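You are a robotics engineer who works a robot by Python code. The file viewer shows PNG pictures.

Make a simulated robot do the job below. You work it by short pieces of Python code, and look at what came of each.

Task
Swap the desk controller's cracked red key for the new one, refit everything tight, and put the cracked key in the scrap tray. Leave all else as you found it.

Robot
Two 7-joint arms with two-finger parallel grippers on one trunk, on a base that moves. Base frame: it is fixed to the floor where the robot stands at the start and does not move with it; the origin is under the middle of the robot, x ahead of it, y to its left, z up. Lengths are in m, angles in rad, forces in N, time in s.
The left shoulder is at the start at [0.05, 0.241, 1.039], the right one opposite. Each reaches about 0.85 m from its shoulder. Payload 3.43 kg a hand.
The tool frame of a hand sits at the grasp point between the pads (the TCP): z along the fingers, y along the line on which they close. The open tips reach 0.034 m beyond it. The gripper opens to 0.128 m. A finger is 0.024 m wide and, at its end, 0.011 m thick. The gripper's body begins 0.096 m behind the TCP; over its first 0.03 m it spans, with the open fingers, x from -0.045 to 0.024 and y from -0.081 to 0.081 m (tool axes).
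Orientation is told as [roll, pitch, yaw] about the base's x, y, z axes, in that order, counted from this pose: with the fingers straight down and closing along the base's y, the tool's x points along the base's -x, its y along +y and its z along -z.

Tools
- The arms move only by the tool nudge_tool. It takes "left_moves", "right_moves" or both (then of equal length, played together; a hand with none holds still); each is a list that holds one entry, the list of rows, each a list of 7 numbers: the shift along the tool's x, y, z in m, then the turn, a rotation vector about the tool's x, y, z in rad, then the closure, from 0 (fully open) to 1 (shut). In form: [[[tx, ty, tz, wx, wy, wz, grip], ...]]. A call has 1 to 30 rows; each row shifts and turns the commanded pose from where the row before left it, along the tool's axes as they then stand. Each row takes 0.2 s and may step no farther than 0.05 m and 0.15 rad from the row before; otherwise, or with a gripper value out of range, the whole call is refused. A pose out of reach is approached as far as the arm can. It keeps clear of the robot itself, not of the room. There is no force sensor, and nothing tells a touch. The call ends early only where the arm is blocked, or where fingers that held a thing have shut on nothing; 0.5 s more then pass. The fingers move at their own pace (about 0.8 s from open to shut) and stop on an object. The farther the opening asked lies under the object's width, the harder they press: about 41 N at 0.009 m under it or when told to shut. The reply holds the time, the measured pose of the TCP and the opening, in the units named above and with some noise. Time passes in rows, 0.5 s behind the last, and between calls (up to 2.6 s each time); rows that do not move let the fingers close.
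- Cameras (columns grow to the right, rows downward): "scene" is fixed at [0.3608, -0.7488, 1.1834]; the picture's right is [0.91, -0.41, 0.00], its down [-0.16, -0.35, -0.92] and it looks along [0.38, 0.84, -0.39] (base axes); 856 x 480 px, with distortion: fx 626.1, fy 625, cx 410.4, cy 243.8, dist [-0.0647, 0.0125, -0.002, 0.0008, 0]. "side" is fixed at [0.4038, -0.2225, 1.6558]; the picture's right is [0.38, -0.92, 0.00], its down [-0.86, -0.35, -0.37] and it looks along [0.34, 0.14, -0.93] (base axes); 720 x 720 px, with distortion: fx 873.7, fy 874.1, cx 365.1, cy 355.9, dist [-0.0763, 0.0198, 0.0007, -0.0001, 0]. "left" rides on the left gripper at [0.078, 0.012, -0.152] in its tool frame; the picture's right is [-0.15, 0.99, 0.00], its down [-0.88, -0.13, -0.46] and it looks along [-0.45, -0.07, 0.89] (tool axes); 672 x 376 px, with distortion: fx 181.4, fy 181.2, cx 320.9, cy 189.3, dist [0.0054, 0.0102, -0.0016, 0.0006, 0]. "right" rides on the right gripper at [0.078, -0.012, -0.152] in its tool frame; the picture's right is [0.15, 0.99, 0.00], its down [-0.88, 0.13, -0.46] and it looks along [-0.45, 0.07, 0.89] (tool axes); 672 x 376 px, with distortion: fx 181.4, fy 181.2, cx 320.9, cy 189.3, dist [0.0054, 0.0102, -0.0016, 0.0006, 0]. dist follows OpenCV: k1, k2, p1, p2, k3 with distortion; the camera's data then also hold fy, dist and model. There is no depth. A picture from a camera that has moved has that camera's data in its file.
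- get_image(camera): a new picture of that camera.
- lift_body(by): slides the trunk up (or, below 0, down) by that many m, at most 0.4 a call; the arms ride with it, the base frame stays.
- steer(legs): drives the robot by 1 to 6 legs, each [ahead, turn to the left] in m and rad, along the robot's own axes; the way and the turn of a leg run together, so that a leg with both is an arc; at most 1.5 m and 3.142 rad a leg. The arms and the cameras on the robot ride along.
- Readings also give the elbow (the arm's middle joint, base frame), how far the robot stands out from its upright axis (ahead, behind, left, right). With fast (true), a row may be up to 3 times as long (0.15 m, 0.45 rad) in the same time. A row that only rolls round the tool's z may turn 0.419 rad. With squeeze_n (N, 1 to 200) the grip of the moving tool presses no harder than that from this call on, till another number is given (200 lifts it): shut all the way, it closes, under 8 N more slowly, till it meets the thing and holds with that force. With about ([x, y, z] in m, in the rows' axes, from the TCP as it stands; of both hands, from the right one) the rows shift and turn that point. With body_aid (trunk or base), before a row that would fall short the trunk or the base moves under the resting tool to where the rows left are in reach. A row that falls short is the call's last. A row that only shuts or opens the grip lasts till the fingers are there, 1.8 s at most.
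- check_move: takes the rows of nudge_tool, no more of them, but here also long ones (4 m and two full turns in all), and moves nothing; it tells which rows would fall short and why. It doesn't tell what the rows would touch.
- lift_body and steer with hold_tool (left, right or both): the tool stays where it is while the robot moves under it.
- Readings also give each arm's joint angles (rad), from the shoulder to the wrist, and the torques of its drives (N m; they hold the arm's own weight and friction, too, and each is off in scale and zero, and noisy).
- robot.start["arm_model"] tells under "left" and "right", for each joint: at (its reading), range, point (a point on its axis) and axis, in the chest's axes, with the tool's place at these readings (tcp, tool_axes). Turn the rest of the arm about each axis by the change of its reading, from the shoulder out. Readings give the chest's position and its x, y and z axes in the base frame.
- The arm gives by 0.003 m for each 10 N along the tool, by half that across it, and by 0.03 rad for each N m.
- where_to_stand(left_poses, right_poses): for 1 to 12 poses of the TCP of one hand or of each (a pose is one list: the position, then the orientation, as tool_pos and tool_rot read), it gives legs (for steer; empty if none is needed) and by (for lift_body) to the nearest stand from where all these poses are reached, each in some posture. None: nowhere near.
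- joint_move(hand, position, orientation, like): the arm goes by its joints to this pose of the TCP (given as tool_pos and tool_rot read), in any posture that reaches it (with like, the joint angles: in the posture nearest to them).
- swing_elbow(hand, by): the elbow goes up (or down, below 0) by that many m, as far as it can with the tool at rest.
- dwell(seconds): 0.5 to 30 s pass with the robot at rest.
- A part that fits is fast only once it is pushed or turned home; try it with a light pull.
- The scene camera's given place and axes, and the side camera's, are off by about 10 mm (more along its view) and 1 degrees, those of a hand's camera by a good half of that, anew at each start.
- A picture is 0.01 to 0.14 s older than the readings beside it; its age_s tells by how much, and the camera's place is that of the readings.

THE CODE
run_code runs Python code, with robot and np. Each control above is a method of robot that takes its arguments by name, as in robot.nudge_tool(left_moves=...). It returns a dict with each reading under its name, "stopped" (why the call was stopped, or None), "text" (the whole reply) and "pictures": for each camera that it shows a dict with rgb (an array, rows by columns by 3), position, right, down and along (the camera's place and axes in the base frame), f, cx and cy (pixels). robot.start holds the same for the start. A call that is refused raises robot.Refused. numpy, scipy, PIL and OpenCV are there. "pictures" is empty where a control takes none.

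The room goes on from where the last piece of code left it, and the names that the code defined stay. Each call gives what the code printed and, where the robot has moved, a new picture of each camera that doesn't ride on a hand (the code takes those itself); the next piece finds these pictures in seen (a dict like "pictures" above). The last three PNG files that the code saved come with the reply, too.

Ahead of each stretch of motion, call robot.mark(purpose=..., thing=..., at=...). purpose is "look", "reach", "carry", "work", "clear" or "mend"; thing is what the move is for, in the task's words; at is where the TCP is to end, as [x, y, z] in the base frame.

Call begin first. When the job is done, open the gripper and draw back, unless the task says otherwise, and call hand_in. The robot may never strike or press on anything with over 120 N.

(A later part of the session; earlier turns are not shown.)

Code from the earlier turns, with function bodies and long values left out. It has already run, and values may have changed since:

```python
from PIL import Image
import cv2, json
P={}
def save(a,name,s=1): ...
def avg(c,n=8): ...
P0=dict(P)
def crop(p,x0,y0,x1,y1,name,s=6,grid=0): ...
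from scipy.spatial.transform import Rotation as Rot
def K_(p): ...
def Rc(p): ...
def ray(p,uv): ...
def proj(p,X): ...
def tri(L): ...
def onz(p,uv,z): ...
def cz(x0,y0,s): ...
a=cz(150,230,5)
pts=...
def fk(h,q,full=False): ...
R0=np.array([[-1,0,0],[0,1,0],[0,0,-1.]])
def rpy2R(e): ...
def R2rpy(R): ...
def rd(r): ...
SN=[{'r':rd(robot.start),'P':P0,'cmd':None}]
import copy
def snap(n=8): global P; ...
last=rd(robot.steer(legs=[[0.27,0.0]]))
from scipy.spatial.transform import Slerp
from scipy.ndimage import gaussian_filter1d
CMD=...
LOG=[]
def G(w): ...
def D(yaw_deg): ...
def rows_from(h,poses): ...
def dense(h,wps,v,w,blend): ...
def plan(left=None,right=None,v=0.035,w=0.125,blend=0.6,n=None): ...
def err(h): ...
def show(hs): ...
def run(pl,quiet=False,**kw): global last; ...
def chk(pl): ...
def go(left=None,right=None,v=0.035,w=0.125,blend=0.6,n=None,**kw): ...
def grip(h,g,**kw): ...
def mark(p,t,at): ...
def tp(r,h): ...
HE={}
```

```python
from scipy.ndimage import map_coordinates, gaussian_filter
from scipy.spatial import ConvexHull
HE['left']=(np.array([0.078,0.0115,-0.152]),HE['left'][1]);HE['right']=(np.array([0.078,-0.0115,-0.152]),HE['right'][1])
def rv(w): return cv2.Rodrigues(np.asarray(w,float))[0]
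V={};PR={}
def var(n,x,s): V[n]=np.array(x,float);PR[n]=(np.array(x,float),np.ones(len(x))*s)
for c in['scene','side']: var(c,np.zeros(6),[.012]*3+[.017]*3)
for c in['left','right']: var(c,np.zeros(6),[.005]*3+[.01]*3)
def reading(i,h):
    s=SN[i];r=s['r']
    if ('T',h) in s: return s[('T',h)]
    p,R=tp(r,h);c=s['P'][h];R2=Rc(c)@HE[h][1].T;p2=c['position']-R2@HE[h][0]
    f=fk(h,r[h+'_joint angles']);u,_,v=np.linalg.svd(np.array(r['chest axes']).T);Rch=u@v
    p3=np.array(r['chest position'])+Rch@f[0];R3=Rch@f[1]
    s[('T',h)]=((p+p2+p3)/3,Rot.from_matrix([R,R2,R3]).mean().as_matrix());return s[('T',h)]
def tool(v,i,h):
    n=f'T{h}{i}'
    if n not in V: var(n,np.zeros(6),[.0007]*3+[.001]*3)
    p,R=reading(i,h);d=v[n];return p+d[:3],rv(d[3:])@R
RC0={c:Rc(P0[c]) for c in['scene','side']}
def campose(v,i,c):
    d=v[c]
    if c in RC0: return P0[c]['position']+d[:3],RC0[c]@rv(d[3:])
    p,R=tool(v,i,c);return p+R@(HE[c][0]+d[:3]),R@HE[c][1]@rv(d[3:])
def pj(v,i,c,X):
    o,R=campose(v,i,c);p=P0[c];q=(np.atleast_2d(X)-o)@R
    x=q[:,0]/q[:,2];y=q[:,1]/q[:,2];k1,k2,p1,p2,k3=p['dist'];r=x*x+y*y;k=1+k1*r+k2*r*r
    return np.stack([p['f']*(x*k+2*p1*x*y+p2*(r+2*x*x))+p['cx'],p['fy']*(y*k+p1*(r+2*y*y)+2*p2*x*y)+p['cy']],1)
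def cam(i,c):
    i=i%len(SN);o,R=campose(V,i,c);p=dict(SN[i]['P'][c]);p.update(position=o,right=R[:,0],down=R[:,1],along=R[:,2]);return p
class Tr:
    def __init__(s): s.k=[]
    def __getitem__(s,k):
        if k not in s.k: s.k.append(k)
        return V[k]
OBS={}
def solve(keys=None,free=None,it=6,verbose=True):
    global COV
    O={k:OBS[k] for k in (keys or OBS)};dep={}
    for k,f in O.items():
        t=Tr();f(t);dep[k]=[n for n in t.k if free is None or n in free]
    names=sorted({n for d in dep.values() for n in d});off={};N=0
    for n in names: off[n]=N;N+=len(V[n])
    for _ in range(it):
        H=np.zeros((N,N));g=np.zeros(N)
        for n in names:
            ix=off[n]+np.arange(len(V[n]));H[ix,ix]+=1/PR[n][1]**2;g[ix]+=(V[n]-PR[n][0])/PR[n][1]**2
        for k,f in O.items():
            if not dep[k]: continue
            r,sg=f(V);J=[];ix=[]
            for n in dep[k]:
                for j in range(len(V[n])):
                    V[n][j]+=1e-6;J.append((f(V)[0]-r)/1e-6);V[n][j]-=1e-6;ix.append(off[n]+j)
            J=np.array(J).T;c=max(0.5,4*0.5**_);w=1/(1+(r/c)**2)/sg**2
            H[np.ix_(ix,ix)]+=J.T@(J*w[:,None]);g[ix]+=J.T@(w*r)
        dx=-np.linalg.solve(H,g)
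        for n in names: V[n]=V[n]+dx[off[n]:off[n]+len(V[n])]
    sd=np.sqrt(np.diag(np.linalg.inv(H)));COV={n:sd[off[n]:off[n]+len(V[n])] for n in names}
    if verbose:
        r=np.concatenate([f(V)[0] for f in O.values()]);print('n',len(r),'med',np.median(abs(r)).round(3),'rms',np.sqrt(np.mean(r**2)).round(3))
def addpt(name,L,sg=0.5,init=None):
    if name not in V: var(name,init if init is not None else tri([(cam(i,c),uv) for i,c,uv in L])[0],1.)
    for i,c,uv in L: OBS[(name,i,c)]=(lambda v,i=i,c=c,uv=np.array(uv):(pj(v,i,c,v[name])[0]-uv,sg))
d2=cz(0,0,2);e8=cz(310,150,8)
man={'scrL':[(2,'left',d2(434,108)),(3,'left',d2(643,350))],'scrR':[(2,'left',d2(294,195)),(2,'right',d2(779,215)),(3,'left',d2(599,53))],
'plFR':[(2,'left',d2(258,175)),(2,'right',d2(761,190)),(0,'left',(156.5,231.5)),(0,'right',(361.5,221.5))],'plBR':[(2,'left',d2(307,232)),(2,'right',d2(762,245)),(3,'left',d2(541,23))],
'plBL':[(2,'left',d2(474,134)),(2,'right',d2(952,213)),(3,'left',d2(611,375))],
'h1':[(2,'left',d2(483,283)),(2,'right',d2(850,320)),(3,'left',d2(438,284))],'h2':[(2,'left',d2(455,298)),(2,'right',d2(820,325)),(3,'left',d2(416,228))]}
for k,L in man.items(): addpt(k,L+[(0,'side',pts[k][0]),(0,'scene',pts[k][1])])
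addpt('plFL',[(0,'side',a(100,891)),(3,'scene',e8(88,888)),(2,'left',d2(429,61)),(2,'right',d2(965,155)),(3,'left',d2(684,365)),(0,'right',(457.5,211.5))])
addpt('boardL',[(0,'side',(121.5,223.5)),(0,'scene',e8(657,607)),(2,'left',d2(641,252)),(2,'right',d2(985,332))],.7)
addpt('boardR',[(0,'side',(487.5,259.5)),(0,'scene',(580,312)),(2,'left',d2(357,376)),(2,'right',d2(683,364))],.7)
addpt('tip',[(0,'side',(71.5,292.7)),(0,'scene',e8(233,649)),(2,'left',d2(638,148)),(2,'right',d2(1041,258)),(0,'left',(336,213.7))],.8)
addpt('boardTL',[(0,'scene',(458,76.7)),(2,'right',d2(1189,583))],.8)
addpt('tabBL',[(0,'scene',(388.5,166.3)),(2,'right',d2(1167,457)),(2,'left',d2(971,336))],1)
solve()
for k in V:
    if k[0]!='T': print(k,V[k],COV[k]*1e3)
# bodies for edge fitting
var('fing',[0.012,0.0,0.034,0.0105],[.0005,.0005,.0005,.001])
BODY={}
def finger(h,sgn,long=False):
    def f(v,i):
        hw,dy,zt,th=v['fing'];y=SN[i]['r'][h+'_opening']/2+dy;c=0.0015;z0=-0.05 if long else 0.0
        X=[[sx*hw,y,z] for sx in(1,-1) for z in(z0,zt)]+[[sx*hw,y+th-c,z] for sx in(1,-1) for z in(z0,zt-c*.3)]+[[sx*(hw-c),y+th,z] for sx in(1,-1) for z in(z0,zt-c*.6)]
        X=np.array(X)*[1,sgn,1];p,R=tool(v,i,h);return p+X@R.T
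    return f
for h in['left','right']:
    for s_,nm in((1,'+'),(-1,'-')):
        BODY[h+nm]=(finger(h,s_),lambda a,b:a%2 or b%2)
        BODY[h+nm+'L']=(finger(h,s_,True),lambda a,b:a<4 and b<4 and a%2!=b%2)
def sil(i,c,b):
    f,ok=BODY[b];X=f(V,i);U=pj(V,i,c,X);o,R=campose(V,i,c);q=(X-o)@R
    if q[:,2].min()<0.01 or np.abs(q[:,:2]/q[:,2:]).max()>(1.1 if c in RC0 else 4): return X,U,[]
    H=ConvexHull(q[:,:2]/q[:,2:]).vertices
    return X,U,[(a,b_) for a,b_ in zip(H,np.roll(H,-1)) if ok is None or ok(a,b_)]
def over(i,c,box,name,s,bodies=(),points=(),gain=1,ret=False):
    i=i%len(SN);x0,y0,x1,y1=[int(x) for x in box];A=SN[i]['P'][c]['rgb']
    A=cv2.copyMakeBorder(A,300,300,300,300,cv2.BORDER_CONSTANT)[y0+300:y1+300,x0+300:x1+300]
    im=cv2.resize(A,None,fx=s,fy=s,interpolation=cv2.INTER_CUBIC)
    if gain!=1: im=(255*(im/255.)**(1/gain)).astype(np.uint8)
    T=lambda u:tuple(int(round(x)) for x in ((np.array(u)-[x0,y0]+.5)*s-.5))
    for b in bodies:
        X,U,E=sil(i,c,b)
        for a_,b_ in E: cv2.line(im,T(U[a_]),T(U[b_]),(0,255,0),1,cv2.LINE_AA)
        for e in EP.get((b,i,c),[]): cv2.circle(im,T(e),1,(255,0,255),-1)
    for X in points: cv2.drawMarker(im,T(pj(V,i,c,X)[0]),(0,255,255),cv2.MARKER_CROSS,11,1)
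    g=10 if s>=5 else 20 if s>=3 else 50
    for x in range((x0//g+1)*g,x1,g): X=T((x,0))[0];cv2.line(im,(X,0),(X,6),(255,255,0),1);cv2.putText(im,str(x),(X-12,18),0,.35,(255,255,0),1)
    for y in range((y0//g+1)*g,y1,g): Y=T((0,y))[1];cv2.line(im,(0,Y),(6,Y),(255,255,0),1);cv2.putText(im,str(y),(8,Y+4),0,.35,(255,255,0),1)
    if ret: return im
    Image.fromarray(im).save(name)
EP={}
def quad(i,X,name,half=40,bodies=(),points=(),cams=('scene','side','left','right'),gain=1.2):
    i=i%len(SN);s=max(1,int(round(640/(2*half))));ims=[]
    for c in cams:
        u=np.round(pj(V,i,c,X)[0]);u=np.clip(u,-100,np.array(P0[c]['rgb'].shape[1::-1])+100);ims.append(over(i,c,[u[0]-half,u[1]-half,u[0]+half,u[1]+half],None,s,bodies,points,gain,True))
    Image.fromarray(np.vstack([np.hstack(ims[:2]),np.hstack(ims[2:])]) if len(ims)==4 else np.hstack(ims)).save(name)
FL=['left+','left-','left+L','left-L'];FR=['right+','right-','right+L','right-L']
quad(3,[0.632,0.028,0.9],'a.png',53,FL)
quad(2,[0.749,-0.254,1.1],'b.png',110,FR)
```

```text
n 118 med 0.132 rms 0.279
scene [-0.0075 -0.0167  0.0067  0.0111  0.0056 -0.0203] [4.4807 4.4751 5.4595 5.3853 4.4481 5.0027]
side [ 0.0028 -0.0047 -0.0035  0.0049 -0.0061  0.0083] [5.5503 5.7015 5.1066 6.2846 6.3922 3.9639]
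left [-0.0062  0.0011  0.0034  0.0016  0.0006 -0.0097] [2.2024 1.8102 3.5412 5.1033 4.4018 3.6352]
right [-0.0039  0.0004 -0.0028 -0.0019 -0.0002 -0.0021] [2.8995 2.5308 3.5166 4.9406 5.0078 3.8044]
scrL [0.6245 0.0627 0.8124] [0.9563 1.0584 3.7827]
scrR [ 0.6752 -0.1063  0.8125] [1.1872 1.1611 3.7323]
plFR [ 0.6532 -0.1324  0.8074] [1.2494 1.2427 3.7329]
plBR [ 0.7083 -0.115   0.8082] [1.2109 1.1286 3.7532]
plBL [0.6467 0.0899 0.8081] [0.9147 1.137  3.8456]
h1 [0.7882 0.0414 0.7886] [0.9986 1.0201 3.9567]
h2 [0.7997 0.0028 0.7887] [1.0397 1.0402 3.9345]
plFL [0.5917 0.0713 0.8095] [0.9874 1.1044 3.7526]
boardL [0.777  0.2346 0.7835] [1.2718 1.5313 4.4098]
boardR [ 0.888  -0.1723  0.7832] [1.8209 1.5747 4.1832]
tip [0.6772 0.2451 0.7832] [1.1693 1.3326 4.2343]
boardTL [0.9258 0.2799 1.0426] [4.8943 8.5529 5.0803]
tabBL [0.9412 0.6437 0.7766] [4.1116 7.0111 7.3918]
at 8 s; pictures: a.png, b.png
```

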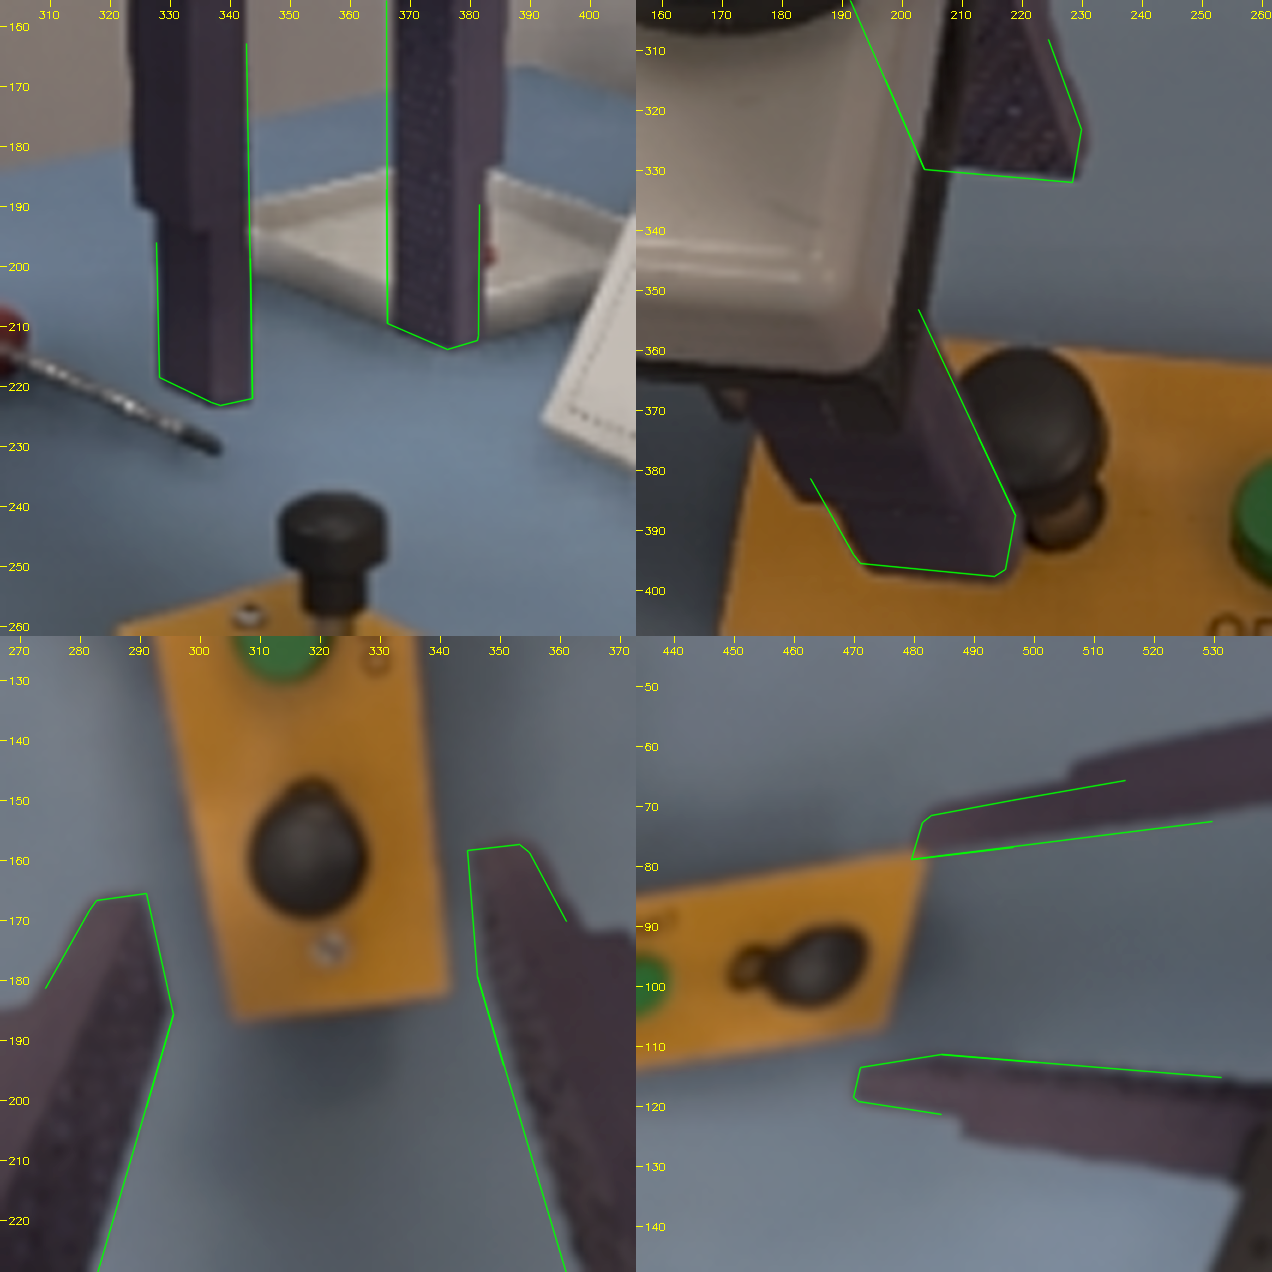

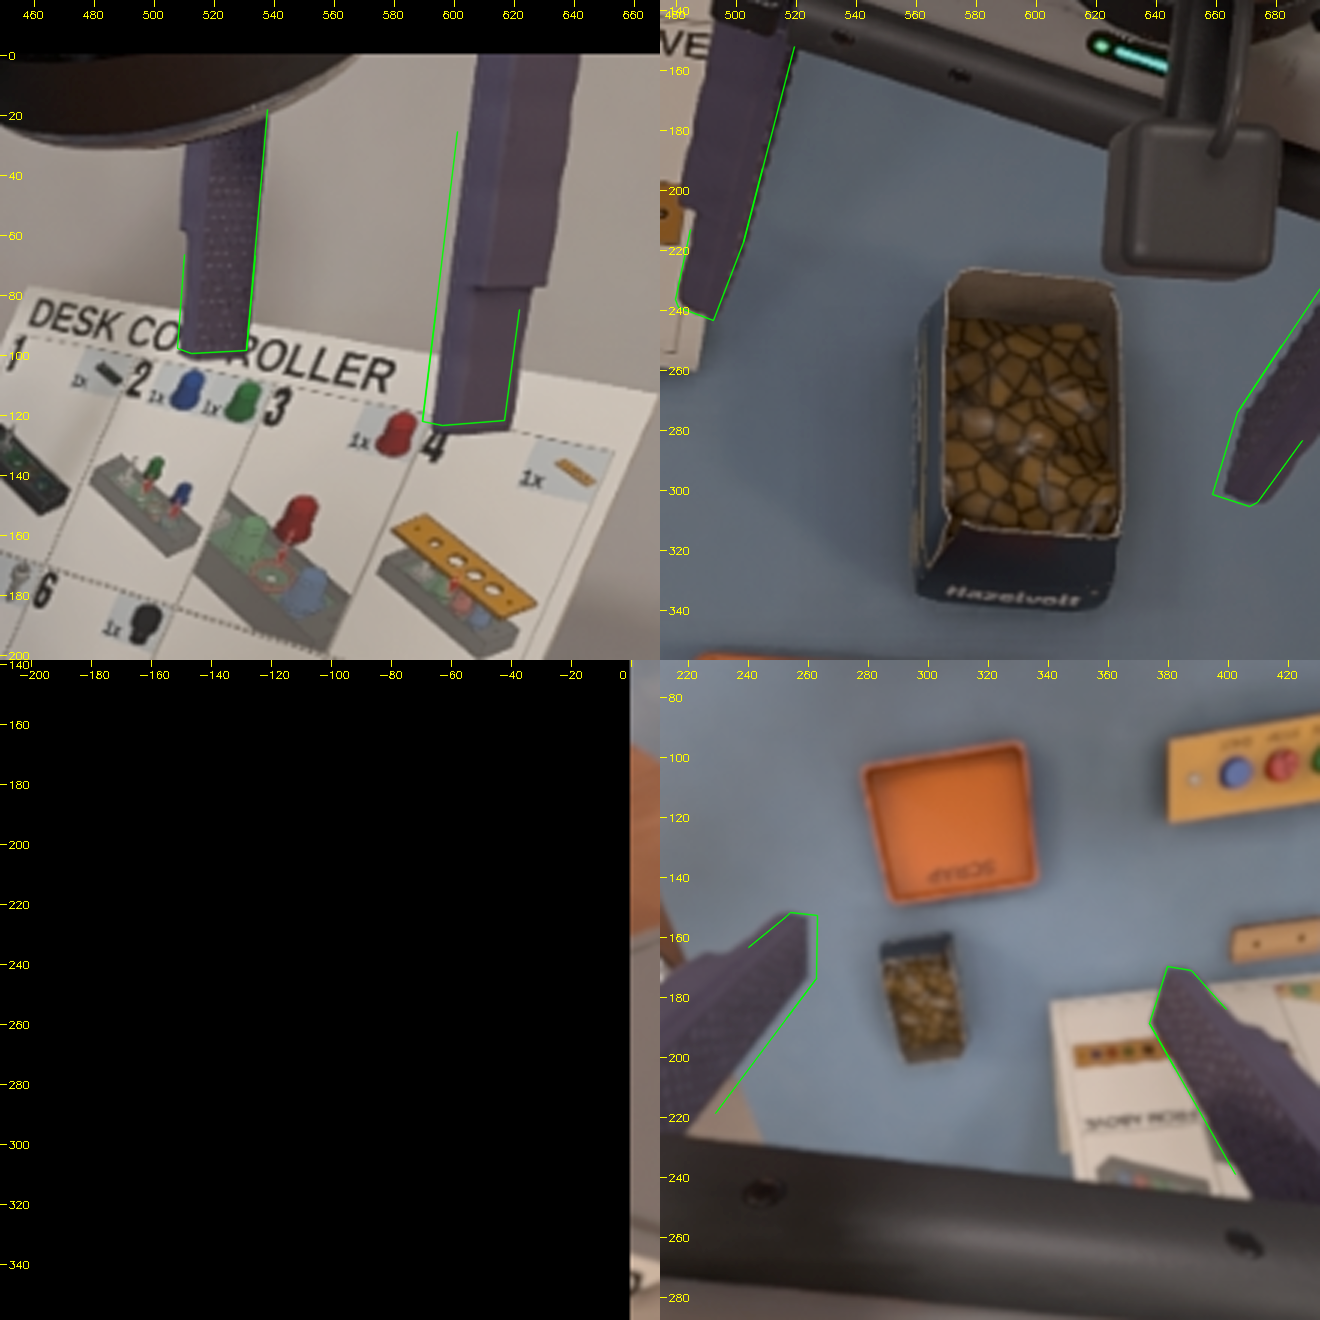

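```python
def edges(i,c,b,rng=3.,sg=0.8,mask=None,step=3.,maxn=8,thr=5):
    key=(b,i,c);OBS.pop(key,None);EP.pop(key,None)
    X,U,E=sil(i,c,b)
    if not E: return 0
    im=SN[i]['P'][c]['rgb'];Hh,Ww=im.shape[:2];out=[];ss=np.arange(-rng-2,rng+2.01,0.25)
    for a_,b_ in E:
        L=np.linalg.norm(U[a_]-U[b_])
        if L<(4 if len(X)<30 else 1.2): continue
        n=int(np.clip(L/step,1,maxn));m=min(0.5,2./L)
        for t in (np.linspace(m,1-m,n) if n>1 else [0.5]):
            Y=X[a_]+t*(X[b_]-X[a_]);u=pj(V,i,c,[Y,Y+1e-3*(X[b_]-X[a_])]);d=u[1]-u[0];d/=np.linalg.norm(d);u=u[0];nn=np.array([d[1],-d[0]])
            if not(6<u[0]<Ww-6 and 6<u[1]<Hh-6) or (mask and not mask(u)): continue
            Q=u+ss[:,None,None]*nn+np.array([-1,0,1])[None,:,None]*d
            x0,y0=np.maximum(np.floor(Q.min((0,1))).astype(int)-3,0);x1,y1=np.ceil(Q.max((0,1))).astype(int)+4
            pr=np.stack([map_coordinates(im[y0:y1,x0:x1,k].astype(float),[Q[...,1]-y0,Q[...,0]-x0],order=3,mode='nearest').mean(1) for k in range(3)],1)
            gm=np.linalg.norm(gaussian_filter1d(pr,2,axis=0,order=1,mode='nearest'),axis=1)*4
            k=8+np.argmax(gm[8:-8])
            if gm[k]<thr or gm[k]<gm[k-1] or gm[k]<gm[k+1]: continue
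            o=ss[k]+0.25*0.5*(gm[k-1]-gm[k+1])/(gm[k-1]-2*gm[k]+gm[k+1]-1e-9)
            out.append((a_,b_,t,nn,u+o*nn))
    if not out: return 0
    A,B,T,N,Ee=[np.array(x) for x in zip(*out)];f=BODY[b][0];EP[key]=Ee
    def res(v):
        X=f(v,i);return ((pj(v,i,c,X[A]+T[:,None]*(X[B]-X[A]))-Ee)*N).sum(1),sg
    OBS[key]=res;return len(out)
def Rz(a): return np.array([[np.cos(a),-np.sin(a),0],[np.sin(a),np.cos(a),0],[0,0,1]])
def boxv(x,y,z0,z1): return np.array([[sx*x,sy*y,z] for z in(z1,z0) for sx in(1,-1) for sy in(1,-1)])
def lathe(prof,n=24):
    a=np.arange(n)*2*np.pi/n;k=1+(1-np.cos(np.pi/n))
    return np.concatenate([np.stack([k*r*np.cos(a),k*r*np.sin(a),np.full(n,z)],1) for r,z in prof])
var('plate',[0.65,-0.0216,0.8085,np.radians(16.7)],1);var('plsz',[0.029,0.107,0.003],[.01,.01,.001])
BODY['plate']=(lambda v,i:v['plate'][:3]+boxv(v['plsz'][0],v['plsz'][1],-v['plsz'][2],0)@Rz(v['plate'][3]).T,None)
fr=onz(cam(2,'right'),d2(355,129),0.779);bl=V['tabBL'];fl=onz(cam(0,'scene'),(140,219),0.779)
ty=np.arctan2(-(fl-fr)[0],(fl-fr)[1]);hs=Rz(ty).T@(bl-fr)/2;print(fr,fl,np.degrees(ty),hs)
var('table',[*((fr+bl)/2)[:2],0.779,ty,hs[0],hs[1],0.03],[1]*6+[.005])
BODY['table']=(lambda v,i:v['table'][:3]+boxv(v['table'][4],v['table'][5],-v['table'][6],0)@Rz(v['table'][3]).T,None)
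var('knob',[0.6345,0.0277,0.850],1);var('ksz',[0.0125,0.003,0.013,0.009],[.003,.001,.003,.001])
def knobv(v): r,c,h,rt=v['ksz'];return lathe([(rt,0),(r,-c),(r,-h)])
BODY['knob']=(lambda v,i:v['knob']+knobv(v),None)
PR['fing'][1][1]=0.001
JOBS=[]
for b_ in FL: JOBS+=[(3,'scene',b_,None),(3,'left',b_,None),(3,'right',b_,None),(0,'left',b_,None),(2,'scene',b_,lambda u:u[1]>28),(2,'right',b_,None),(2,'side',b_,None),(0,'side',b_,None),(3,'side',b_,lambda u:u[1]>370 or u[0]>213)]
for b_ in FR: JOBS+=[(2,'scene',b_,lambda u:u[1]>36),(0,'scene',b_,None),(2,'side',b_,None),(2,'right',b_,None),(1,'right',b_,None),(1,'scene',b_,None)]
for i,c in[(2,'scene'),(2,'side'),(2,'left'),(2,'right'),(3,'left')]: JOBS+=[(i,c,'plate',None),(i,c,'knob',None)]
JOBS+=[(3,'right','plate',None)]
def refit(J,rngs=(4,2,1.5),**kw):
    for rng in rngs:
        for i,c,b_,m in J: edges(i,c,b_,rng,mask=m)
        solve(**kw)
refit(JOBS)
def rep(ks):
    for k in ks: print(k,V[k],(COV.get(k,0*V[k])*1e3).round(1))
rep([k for k in V if k[0]!='T'])
print({k:(V[k]*1e3).round(1).tolist() for k in V if k[0]=='T'})
quad(3,[0.632,0.028,0.885],'a.png',53,FL+['plate','knob'])
```

```text
[ 0.6644 -0.59    0.779 ] [0.3481 0.4508 0.779 ] 16.90145483724376 [ 0.3118  0.55   -0.0012]
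n 1132 med 0.147 rms 0.633
n 1150 med 0.139 rms 0.321
n 1145 med 0.143 rms 0.288
scene [-0.0098 -0.0128  0.0096  0.0091  0.0097 -0.0208] [0.9 1.  1.1 1.2 0.9 1.2]
side [ 0.0003 -0.0006 -0.0047  0.0071 -0.0015  0.0111] [1.3 1.3 1.2 1.9 1.6 1.1]
left [-0.0078  0.0012  0.0044  0.0019 -0.0031 -0.0074] [0.4 0.3 0.7 1.7 1.7 1.4]
right [-0.0053  0.0014 -0.0003 -0.      0.0031  0.0011] [0.3 0.3 0.7 1.7 1.5 1.1]
scrL [0.6254 0.0633 0.8138] [0.5 0.6 1. ]
scrR [ 0.6753 -0.1054  0.8145] [0.5 0.5 0.9]
plFR [ 0.6533 -0.1314  0.8088] [0.6 0.6 1. ]
plBR [ 0.7082 -0.114   0.81  ] [0.6 0.5 0.9]
plBL [0.6476 0.09   0.8097] [0.6 0.9 1.1]
h1 [0.7885 0.0413 0.7906] [0.7 0.7 1.2]
h2 [0.7998 0.0028 0.7906] [0.7 0.6 1.1]
plFL [0.5927 0.0719 0.8107] [0.5 0.6 1. ]
boardL [0.778  0.2338 0.7854] [1.  1.2 1.7]
boardR [ 0.8875 -0.1723  0.7855] [1.1 0.9 1.3]
tip [0.6783 0.2444 0.7851] [0.9 1.1 1.6]
boardTL [0.9232 0.2731 1.0445] [3.6 6.4 2.4]
tabBL [0.9403 0.6372 0.7806] [2.9 5.4 4. ]
fing [0.0117 0.0007 0.034  0.0108] [0.1 0.1 0.5 0.1]
plate [ 0.6505 -0.0212  0.811   0.29  ] [0.4 0.4 0.8 2.3]
plsz [0.029  0.1059 0.0016] [0.2 0.2 0.6]
table [0.8028 0.0268 0.779  0.295  0.3118 0.55   0.03  ] [0. 0. 0. 0. 0. 0. 0.]
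knob [0.6356 0.0286 0.8545] [0.4 0.4 0.9]
ksz [0.0129 0.0032 0.0131 0.0092] [0.2 0.7 0.8 0.9]
{'Tleft2': [-0.1, 0.3, 0.2, -0.6, 0.0, 0.1], 'Tleft3': [0.5, -0.6, 0.7, -0.2, 0.2, 0.1], 'Tright2': [-0.2, -0.2, -0.6, -0.4, 0.2, 0.2], 'Tleft0': [0.4, 0.4, 0.1, 0.1, -0.1, 0.2], 'Tright0': [-0.2, 0.1, -0.2, 0.2, -0.1, -0.2], 'Tright3': [-0.1, -0.0, -0.2, -0.1, -0.1, 0.0], 'Tright1': [-0.2, -0.0, -0.0, 0.1, 0.0, 0.1]}
at 8 s; pictures: a.png
```

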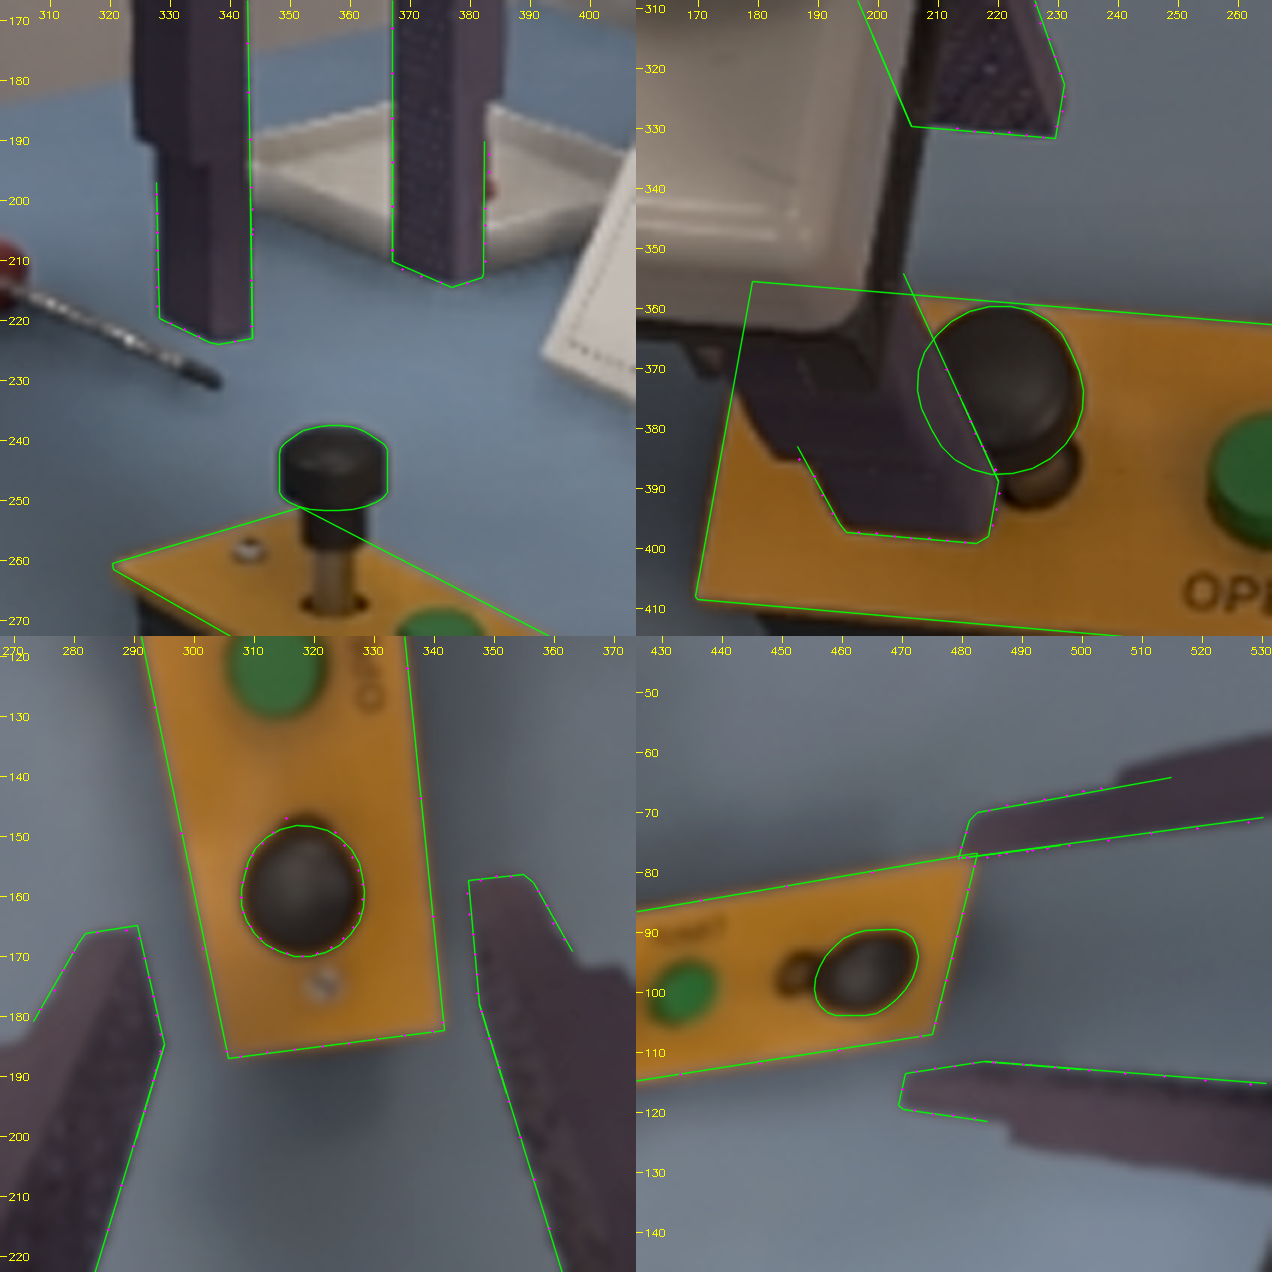

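```python
PR['plsz'][1][2]=0.0002
def cf(v,X): return v['plate'][:3]+np.array(X)@Rz(v['plate'][3]).T
def icf(X): return (np.array(X)-V['plate'][:3])@Rz(V['plate'][3])
var('case',[0.025,0.098],.005)
BODY['case']=(lambda v,i:cf(v,boxv(v['case'][0],v['case'][1],v['table'][2]-v['plate'][2],-0.008)),lambda a,b:a>3 or b>3)
var('block',[0.794,0.022,0.7906,0.29,0.016,0.04],[.01,.01,.01,.1,.004,.004])
BODY['block']=(lambda v,i:v['block'][:3]+boxv(v['block'][4],v['block'][5],v['table'][2]-v['block'][2],0)@Rz(v['block'][3]).T,None)
J2=[(0,'scene','table',lambda u:u[1]>230 or u[0]<255),(0,'side','table',lambda u:u[0]<330 and u[1]>400 or u[0]>590 or u[0]<90),(0,'left','table',lambda u:u[1]<210),(1,'left','table',lambda u:u[1]<210),(2,'left','table',lambda u:u[1]<190),(2,'right','table',lambda u:u[1]<150),(0,'right','table',lambda u:u[1]<180 and u[0]>270),(3,'left','table',lambda u:u[1]<210 and u[0]>400)]
J2+=[(i,c,'block',None) for i,c in[(2,'scene'),(2,'side'),(2,'left'),(2,'right'),(3,'left')]]+[(2,'scene','case',None)]
refit(J2,(4,2));JOBS+=J2
refit(JOBS,(1.5,))
rep(['plate','plsz','table','case','block','knob','ksz','left','right'])
print(icf(V['knob']),icf(V['scrL']),icf(V['scrR']))
over(2,'scene',[310,230,490,340],'a.png',7,['plate','case','block','knob'],[V['knob']-[0,0,z] for z in(0,.013,.02,.025,.03)])
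over(2,'scene',[255,180,355,245],'b.png',10,gain=1.3)
over(2,'left',[305,0,445,90],'c.png',8,gain=1.3)
```

```text
n 1360 med 0.147 rms 0.437
n 1365 med 0.141 rms 0.349
n 1370 med 0.141 rms 0.345
plate [ 0.6507 -0.0211  0.8113  0.291 ] [0.4 0.4 0.8 2.3]
plsz [0.0289 0.1058 0.003 ] [0.2 0.2 0.2]
table [0.8028 0.0243 0.7817 0.2901 0.3083 0.5473 0.0285] [0.8 0.9 0.8 1.2 0.7 1.  1. ]
case [0.026  0.0985] [0.6 0.7]
block [0.7938 0.0216 0.7913 0.2924 0.016  0.0396] [0.5 0.5 0.9 6.9 0.2 0.2]
knob [0.6357 0.0287 0.8547] [0.4 0.4 0.9]
ksz [0.0129 0.0033 0.0131 0.0092] [0.2 0.7 0.8 0.9]
left [-0.0076  0.0012  0.0046  0.001  -0.003  -0.0077] [0.3 0.3 0.7 1.5 1.4 1.2]
right [-0.0052  0.0014 -0.0004 -0.0004  0.003   0.0011] [0.3 0.3 0.7 1.5 1.3 1. ]
[-0.      0.052   0.0434] [0.0002 0.0881 0.0027] [-0.0005 -0.0877  0.0033]
at 8 s; pictures: a.png, b.png, c.png
```

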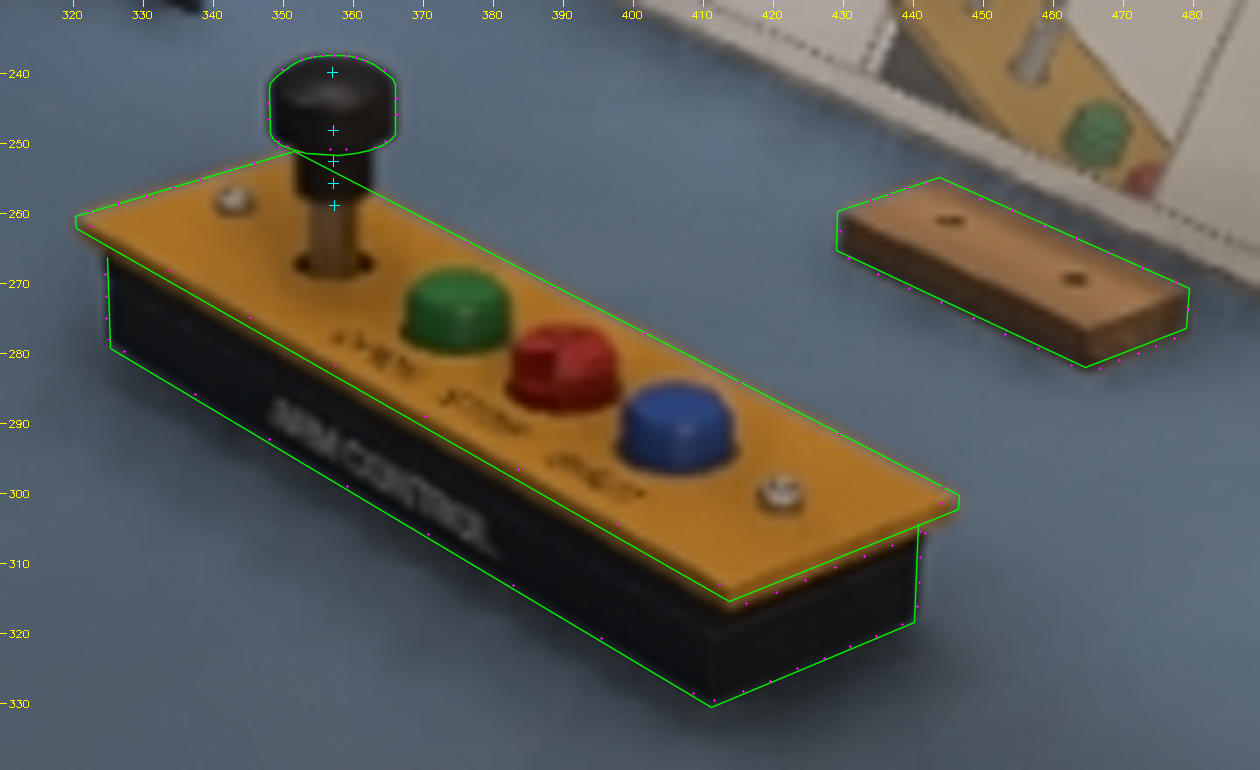

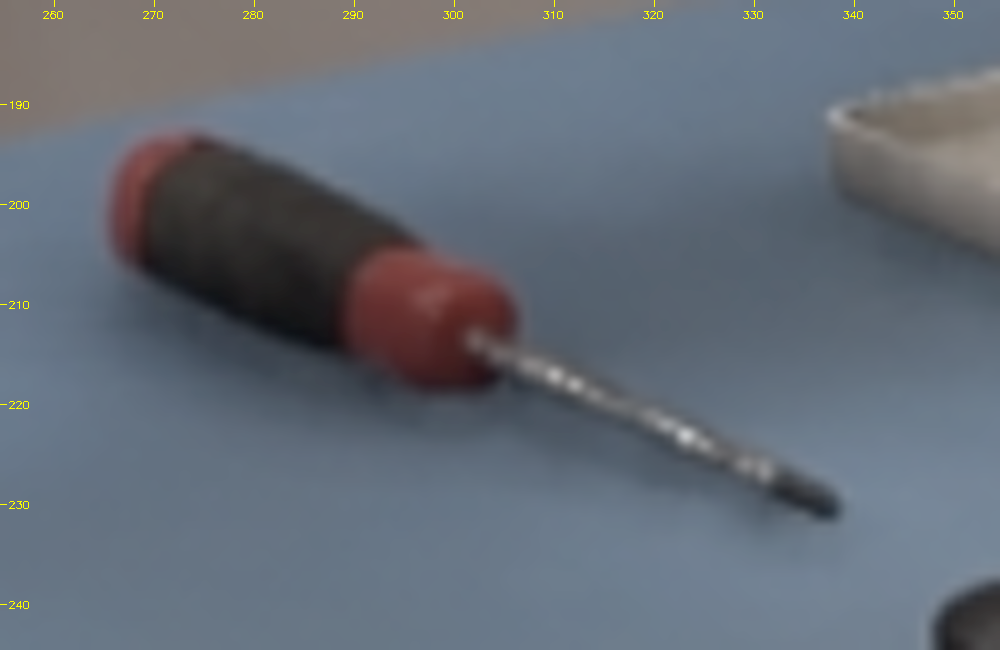

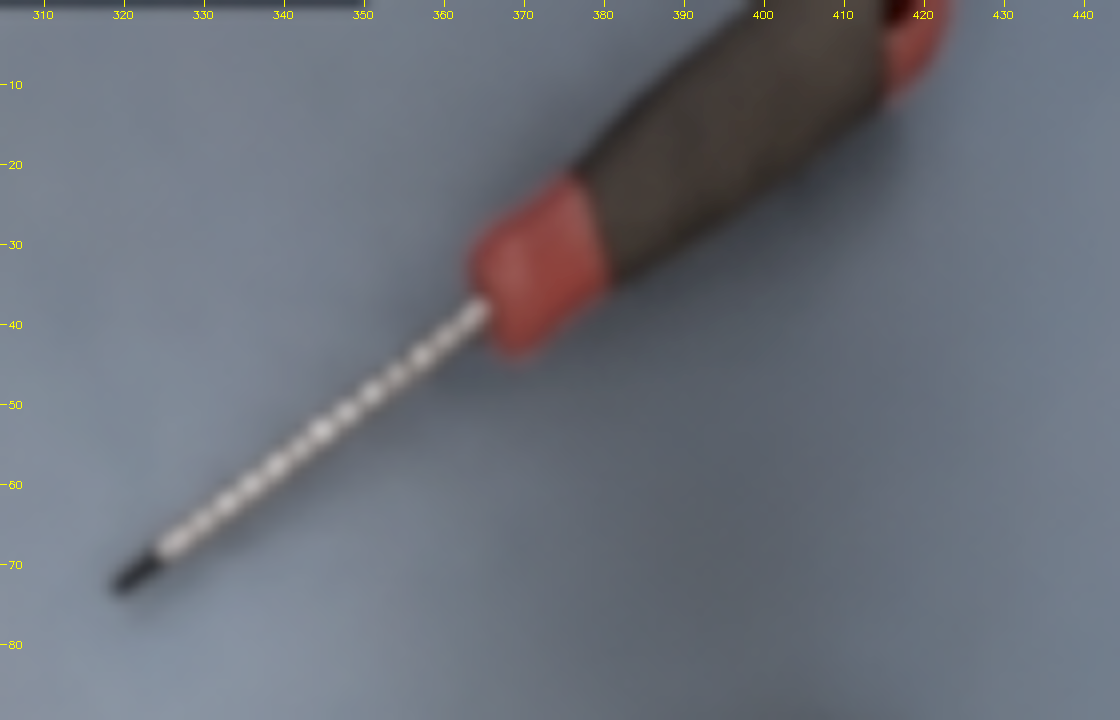

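```python
def rebase(h,i=-1,k=1.,rot=False):
    i=i%len(SN);p,R=tool(V,i,h);c=SN[i]['cmd'][h];d=p-c[0];w=Rot.from_matrix(R@c[1].T).as_rotvec()
    print('offset',h,(d*1e3).round(1),(w*1e3).round(1));CMD[h][0]=CMD[h][0]+k*d
    if rot: CMD[h][1]=rv(k*w)@CMD[h][1]
rebase('left',k=0.8)
YA=np.degrees(V['plate'][3])+90
kp=V['knob']+[0,0,0.017]
mark('reach','knob of the desk controller',kp)
go(left=[(kp+[0,0,0.025],D(YA),G(0.046)),(kp,D(YA),G(0.044))],v=0.02)
snap()
refit([(4,c,b_,None) for c in['scene','left','right'] for b_ in FL]+[(4,'left','plate',lambda u:u[1]<150),(4,'left','knob',None),(4,'left','block',None)],(2,1.5))
rebase('left',k=0)
quad(4,V['knob'],'a.png',40,FL+['plate','knob'])
```

```text
offset left [ 2.7  0.1 -0. ] [-0.8  3.4  0.1]
!! None {"left joints allow a turn about the tool's z of": [3.142, -2.618]}
left t 9.2 pos [0.6356, 0.0295, 0.8712] err mm [-0.1  0.8 -0.5] mrad [-0. -3. -4.] open 0.0446 chest z 1.1592 
   q [1.628, 0.328, -1.796, 1.915, -1.592, 1.354, 0.297] tau [11.41, 1.48, 6.05, -0.2, -0.28, -0.13, 0.2]
snap 4
n 1574 med 0.134 rms 0.351
n 1573 med 0.134 rms 0.339
offset left [-0.6  0.6  0.5] [-2.2 -2.8 -4.3]
at 9 s; pictures: scene, side, a.png
```

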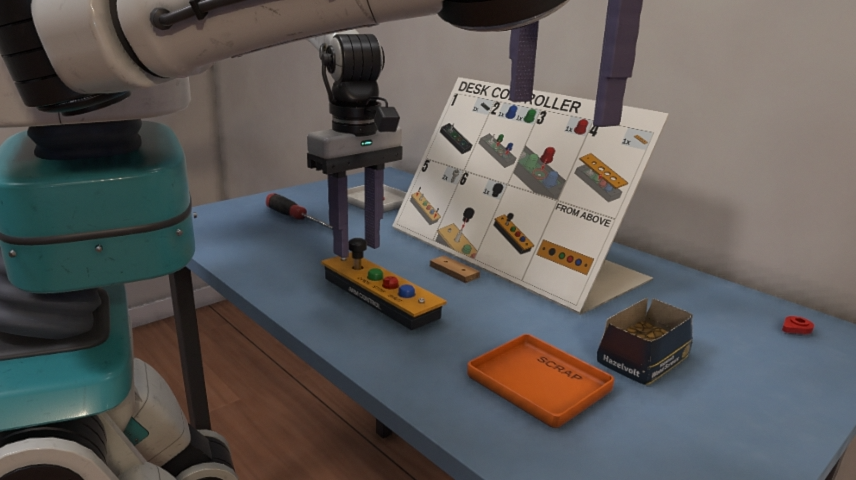

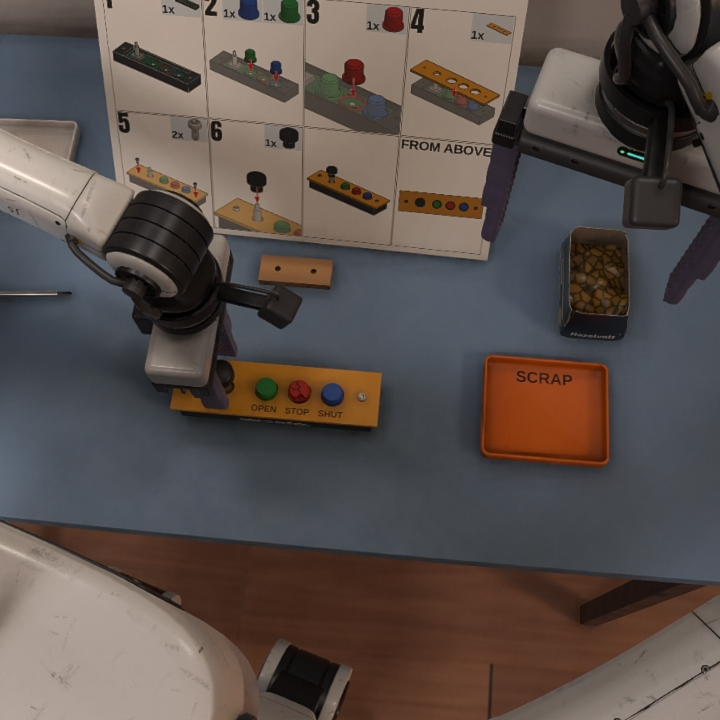

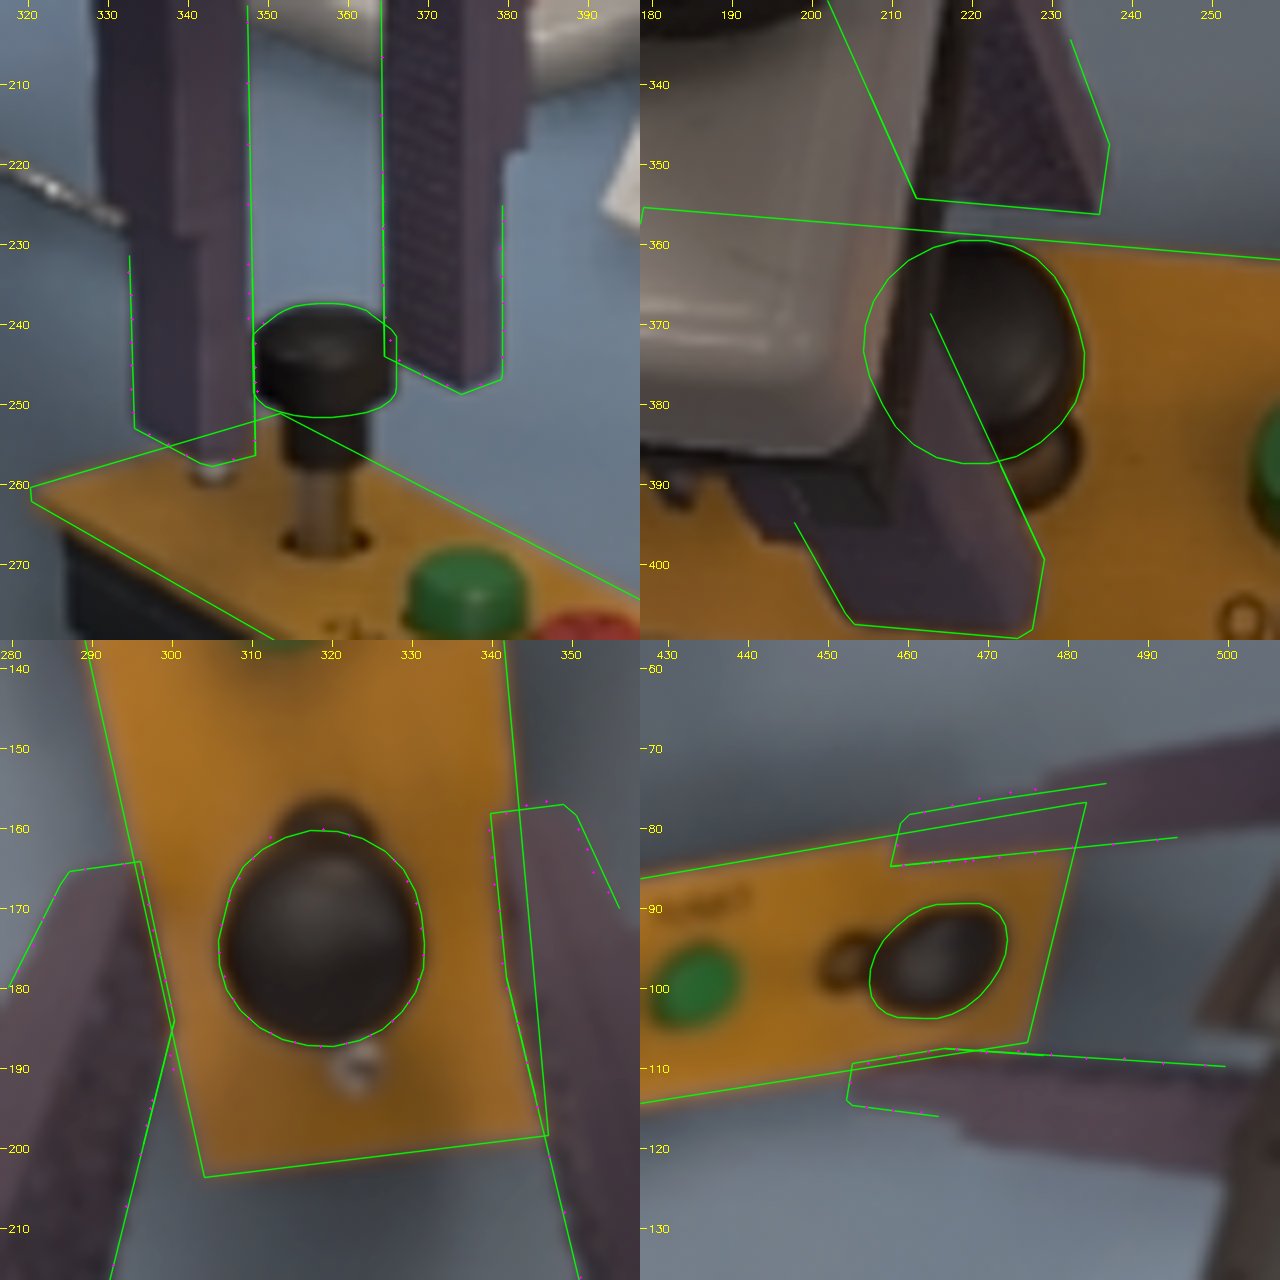

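```python
def up(h,dz): return CMD[h][0]+[0,0,dz]
mark('work','knob of the desk controller',up('left',0.03))
grip('left',1.0)
KNOB_GRASP=copy.deepcopy(CMD['left'])
go(left=[(up('left',0.006),)],n=3)
snap()
quad(-1,V['knob']-[0,0,.02],'a.png',53,FL+['plate','knob','case'])
```

```text
!! None {"left joints allow a turn about the tool's z of": [3.142, -2.618]}
left t 10.2 pos [0.6354, 0.0293, 0.8721] err mm [-0.3  0.6  0.4] mrad [-4. -3.  1.] open 0.0246 chest z 1.1592 
   q [1.628, 0.33, -1.796, 1.913, -1.59, 1.356, 0.3] tau [12.05, 0.73, 6.73, -1.27, -0.7, -0.36, 0.14]
!! None {"left joints allow a turn about the tool's z of": [3.316, -2.618]}
left t 11.1 pos [0.6358, 0.0269, 0.8769] err mm [ 0.1 -1.8 -0.8] mrad [ 2. -2.  4.] open 0.0246 chest z 1.1592 
   q [1.637, 0.325, -1.787, 1.915, -1.58, 1.365, 0.305] tau [13.14, 0.63, 7.59, -0.23, -0.13, -0.01, 0.15]
snap 5
at 11 s; pictures: scene, side, a.png
```

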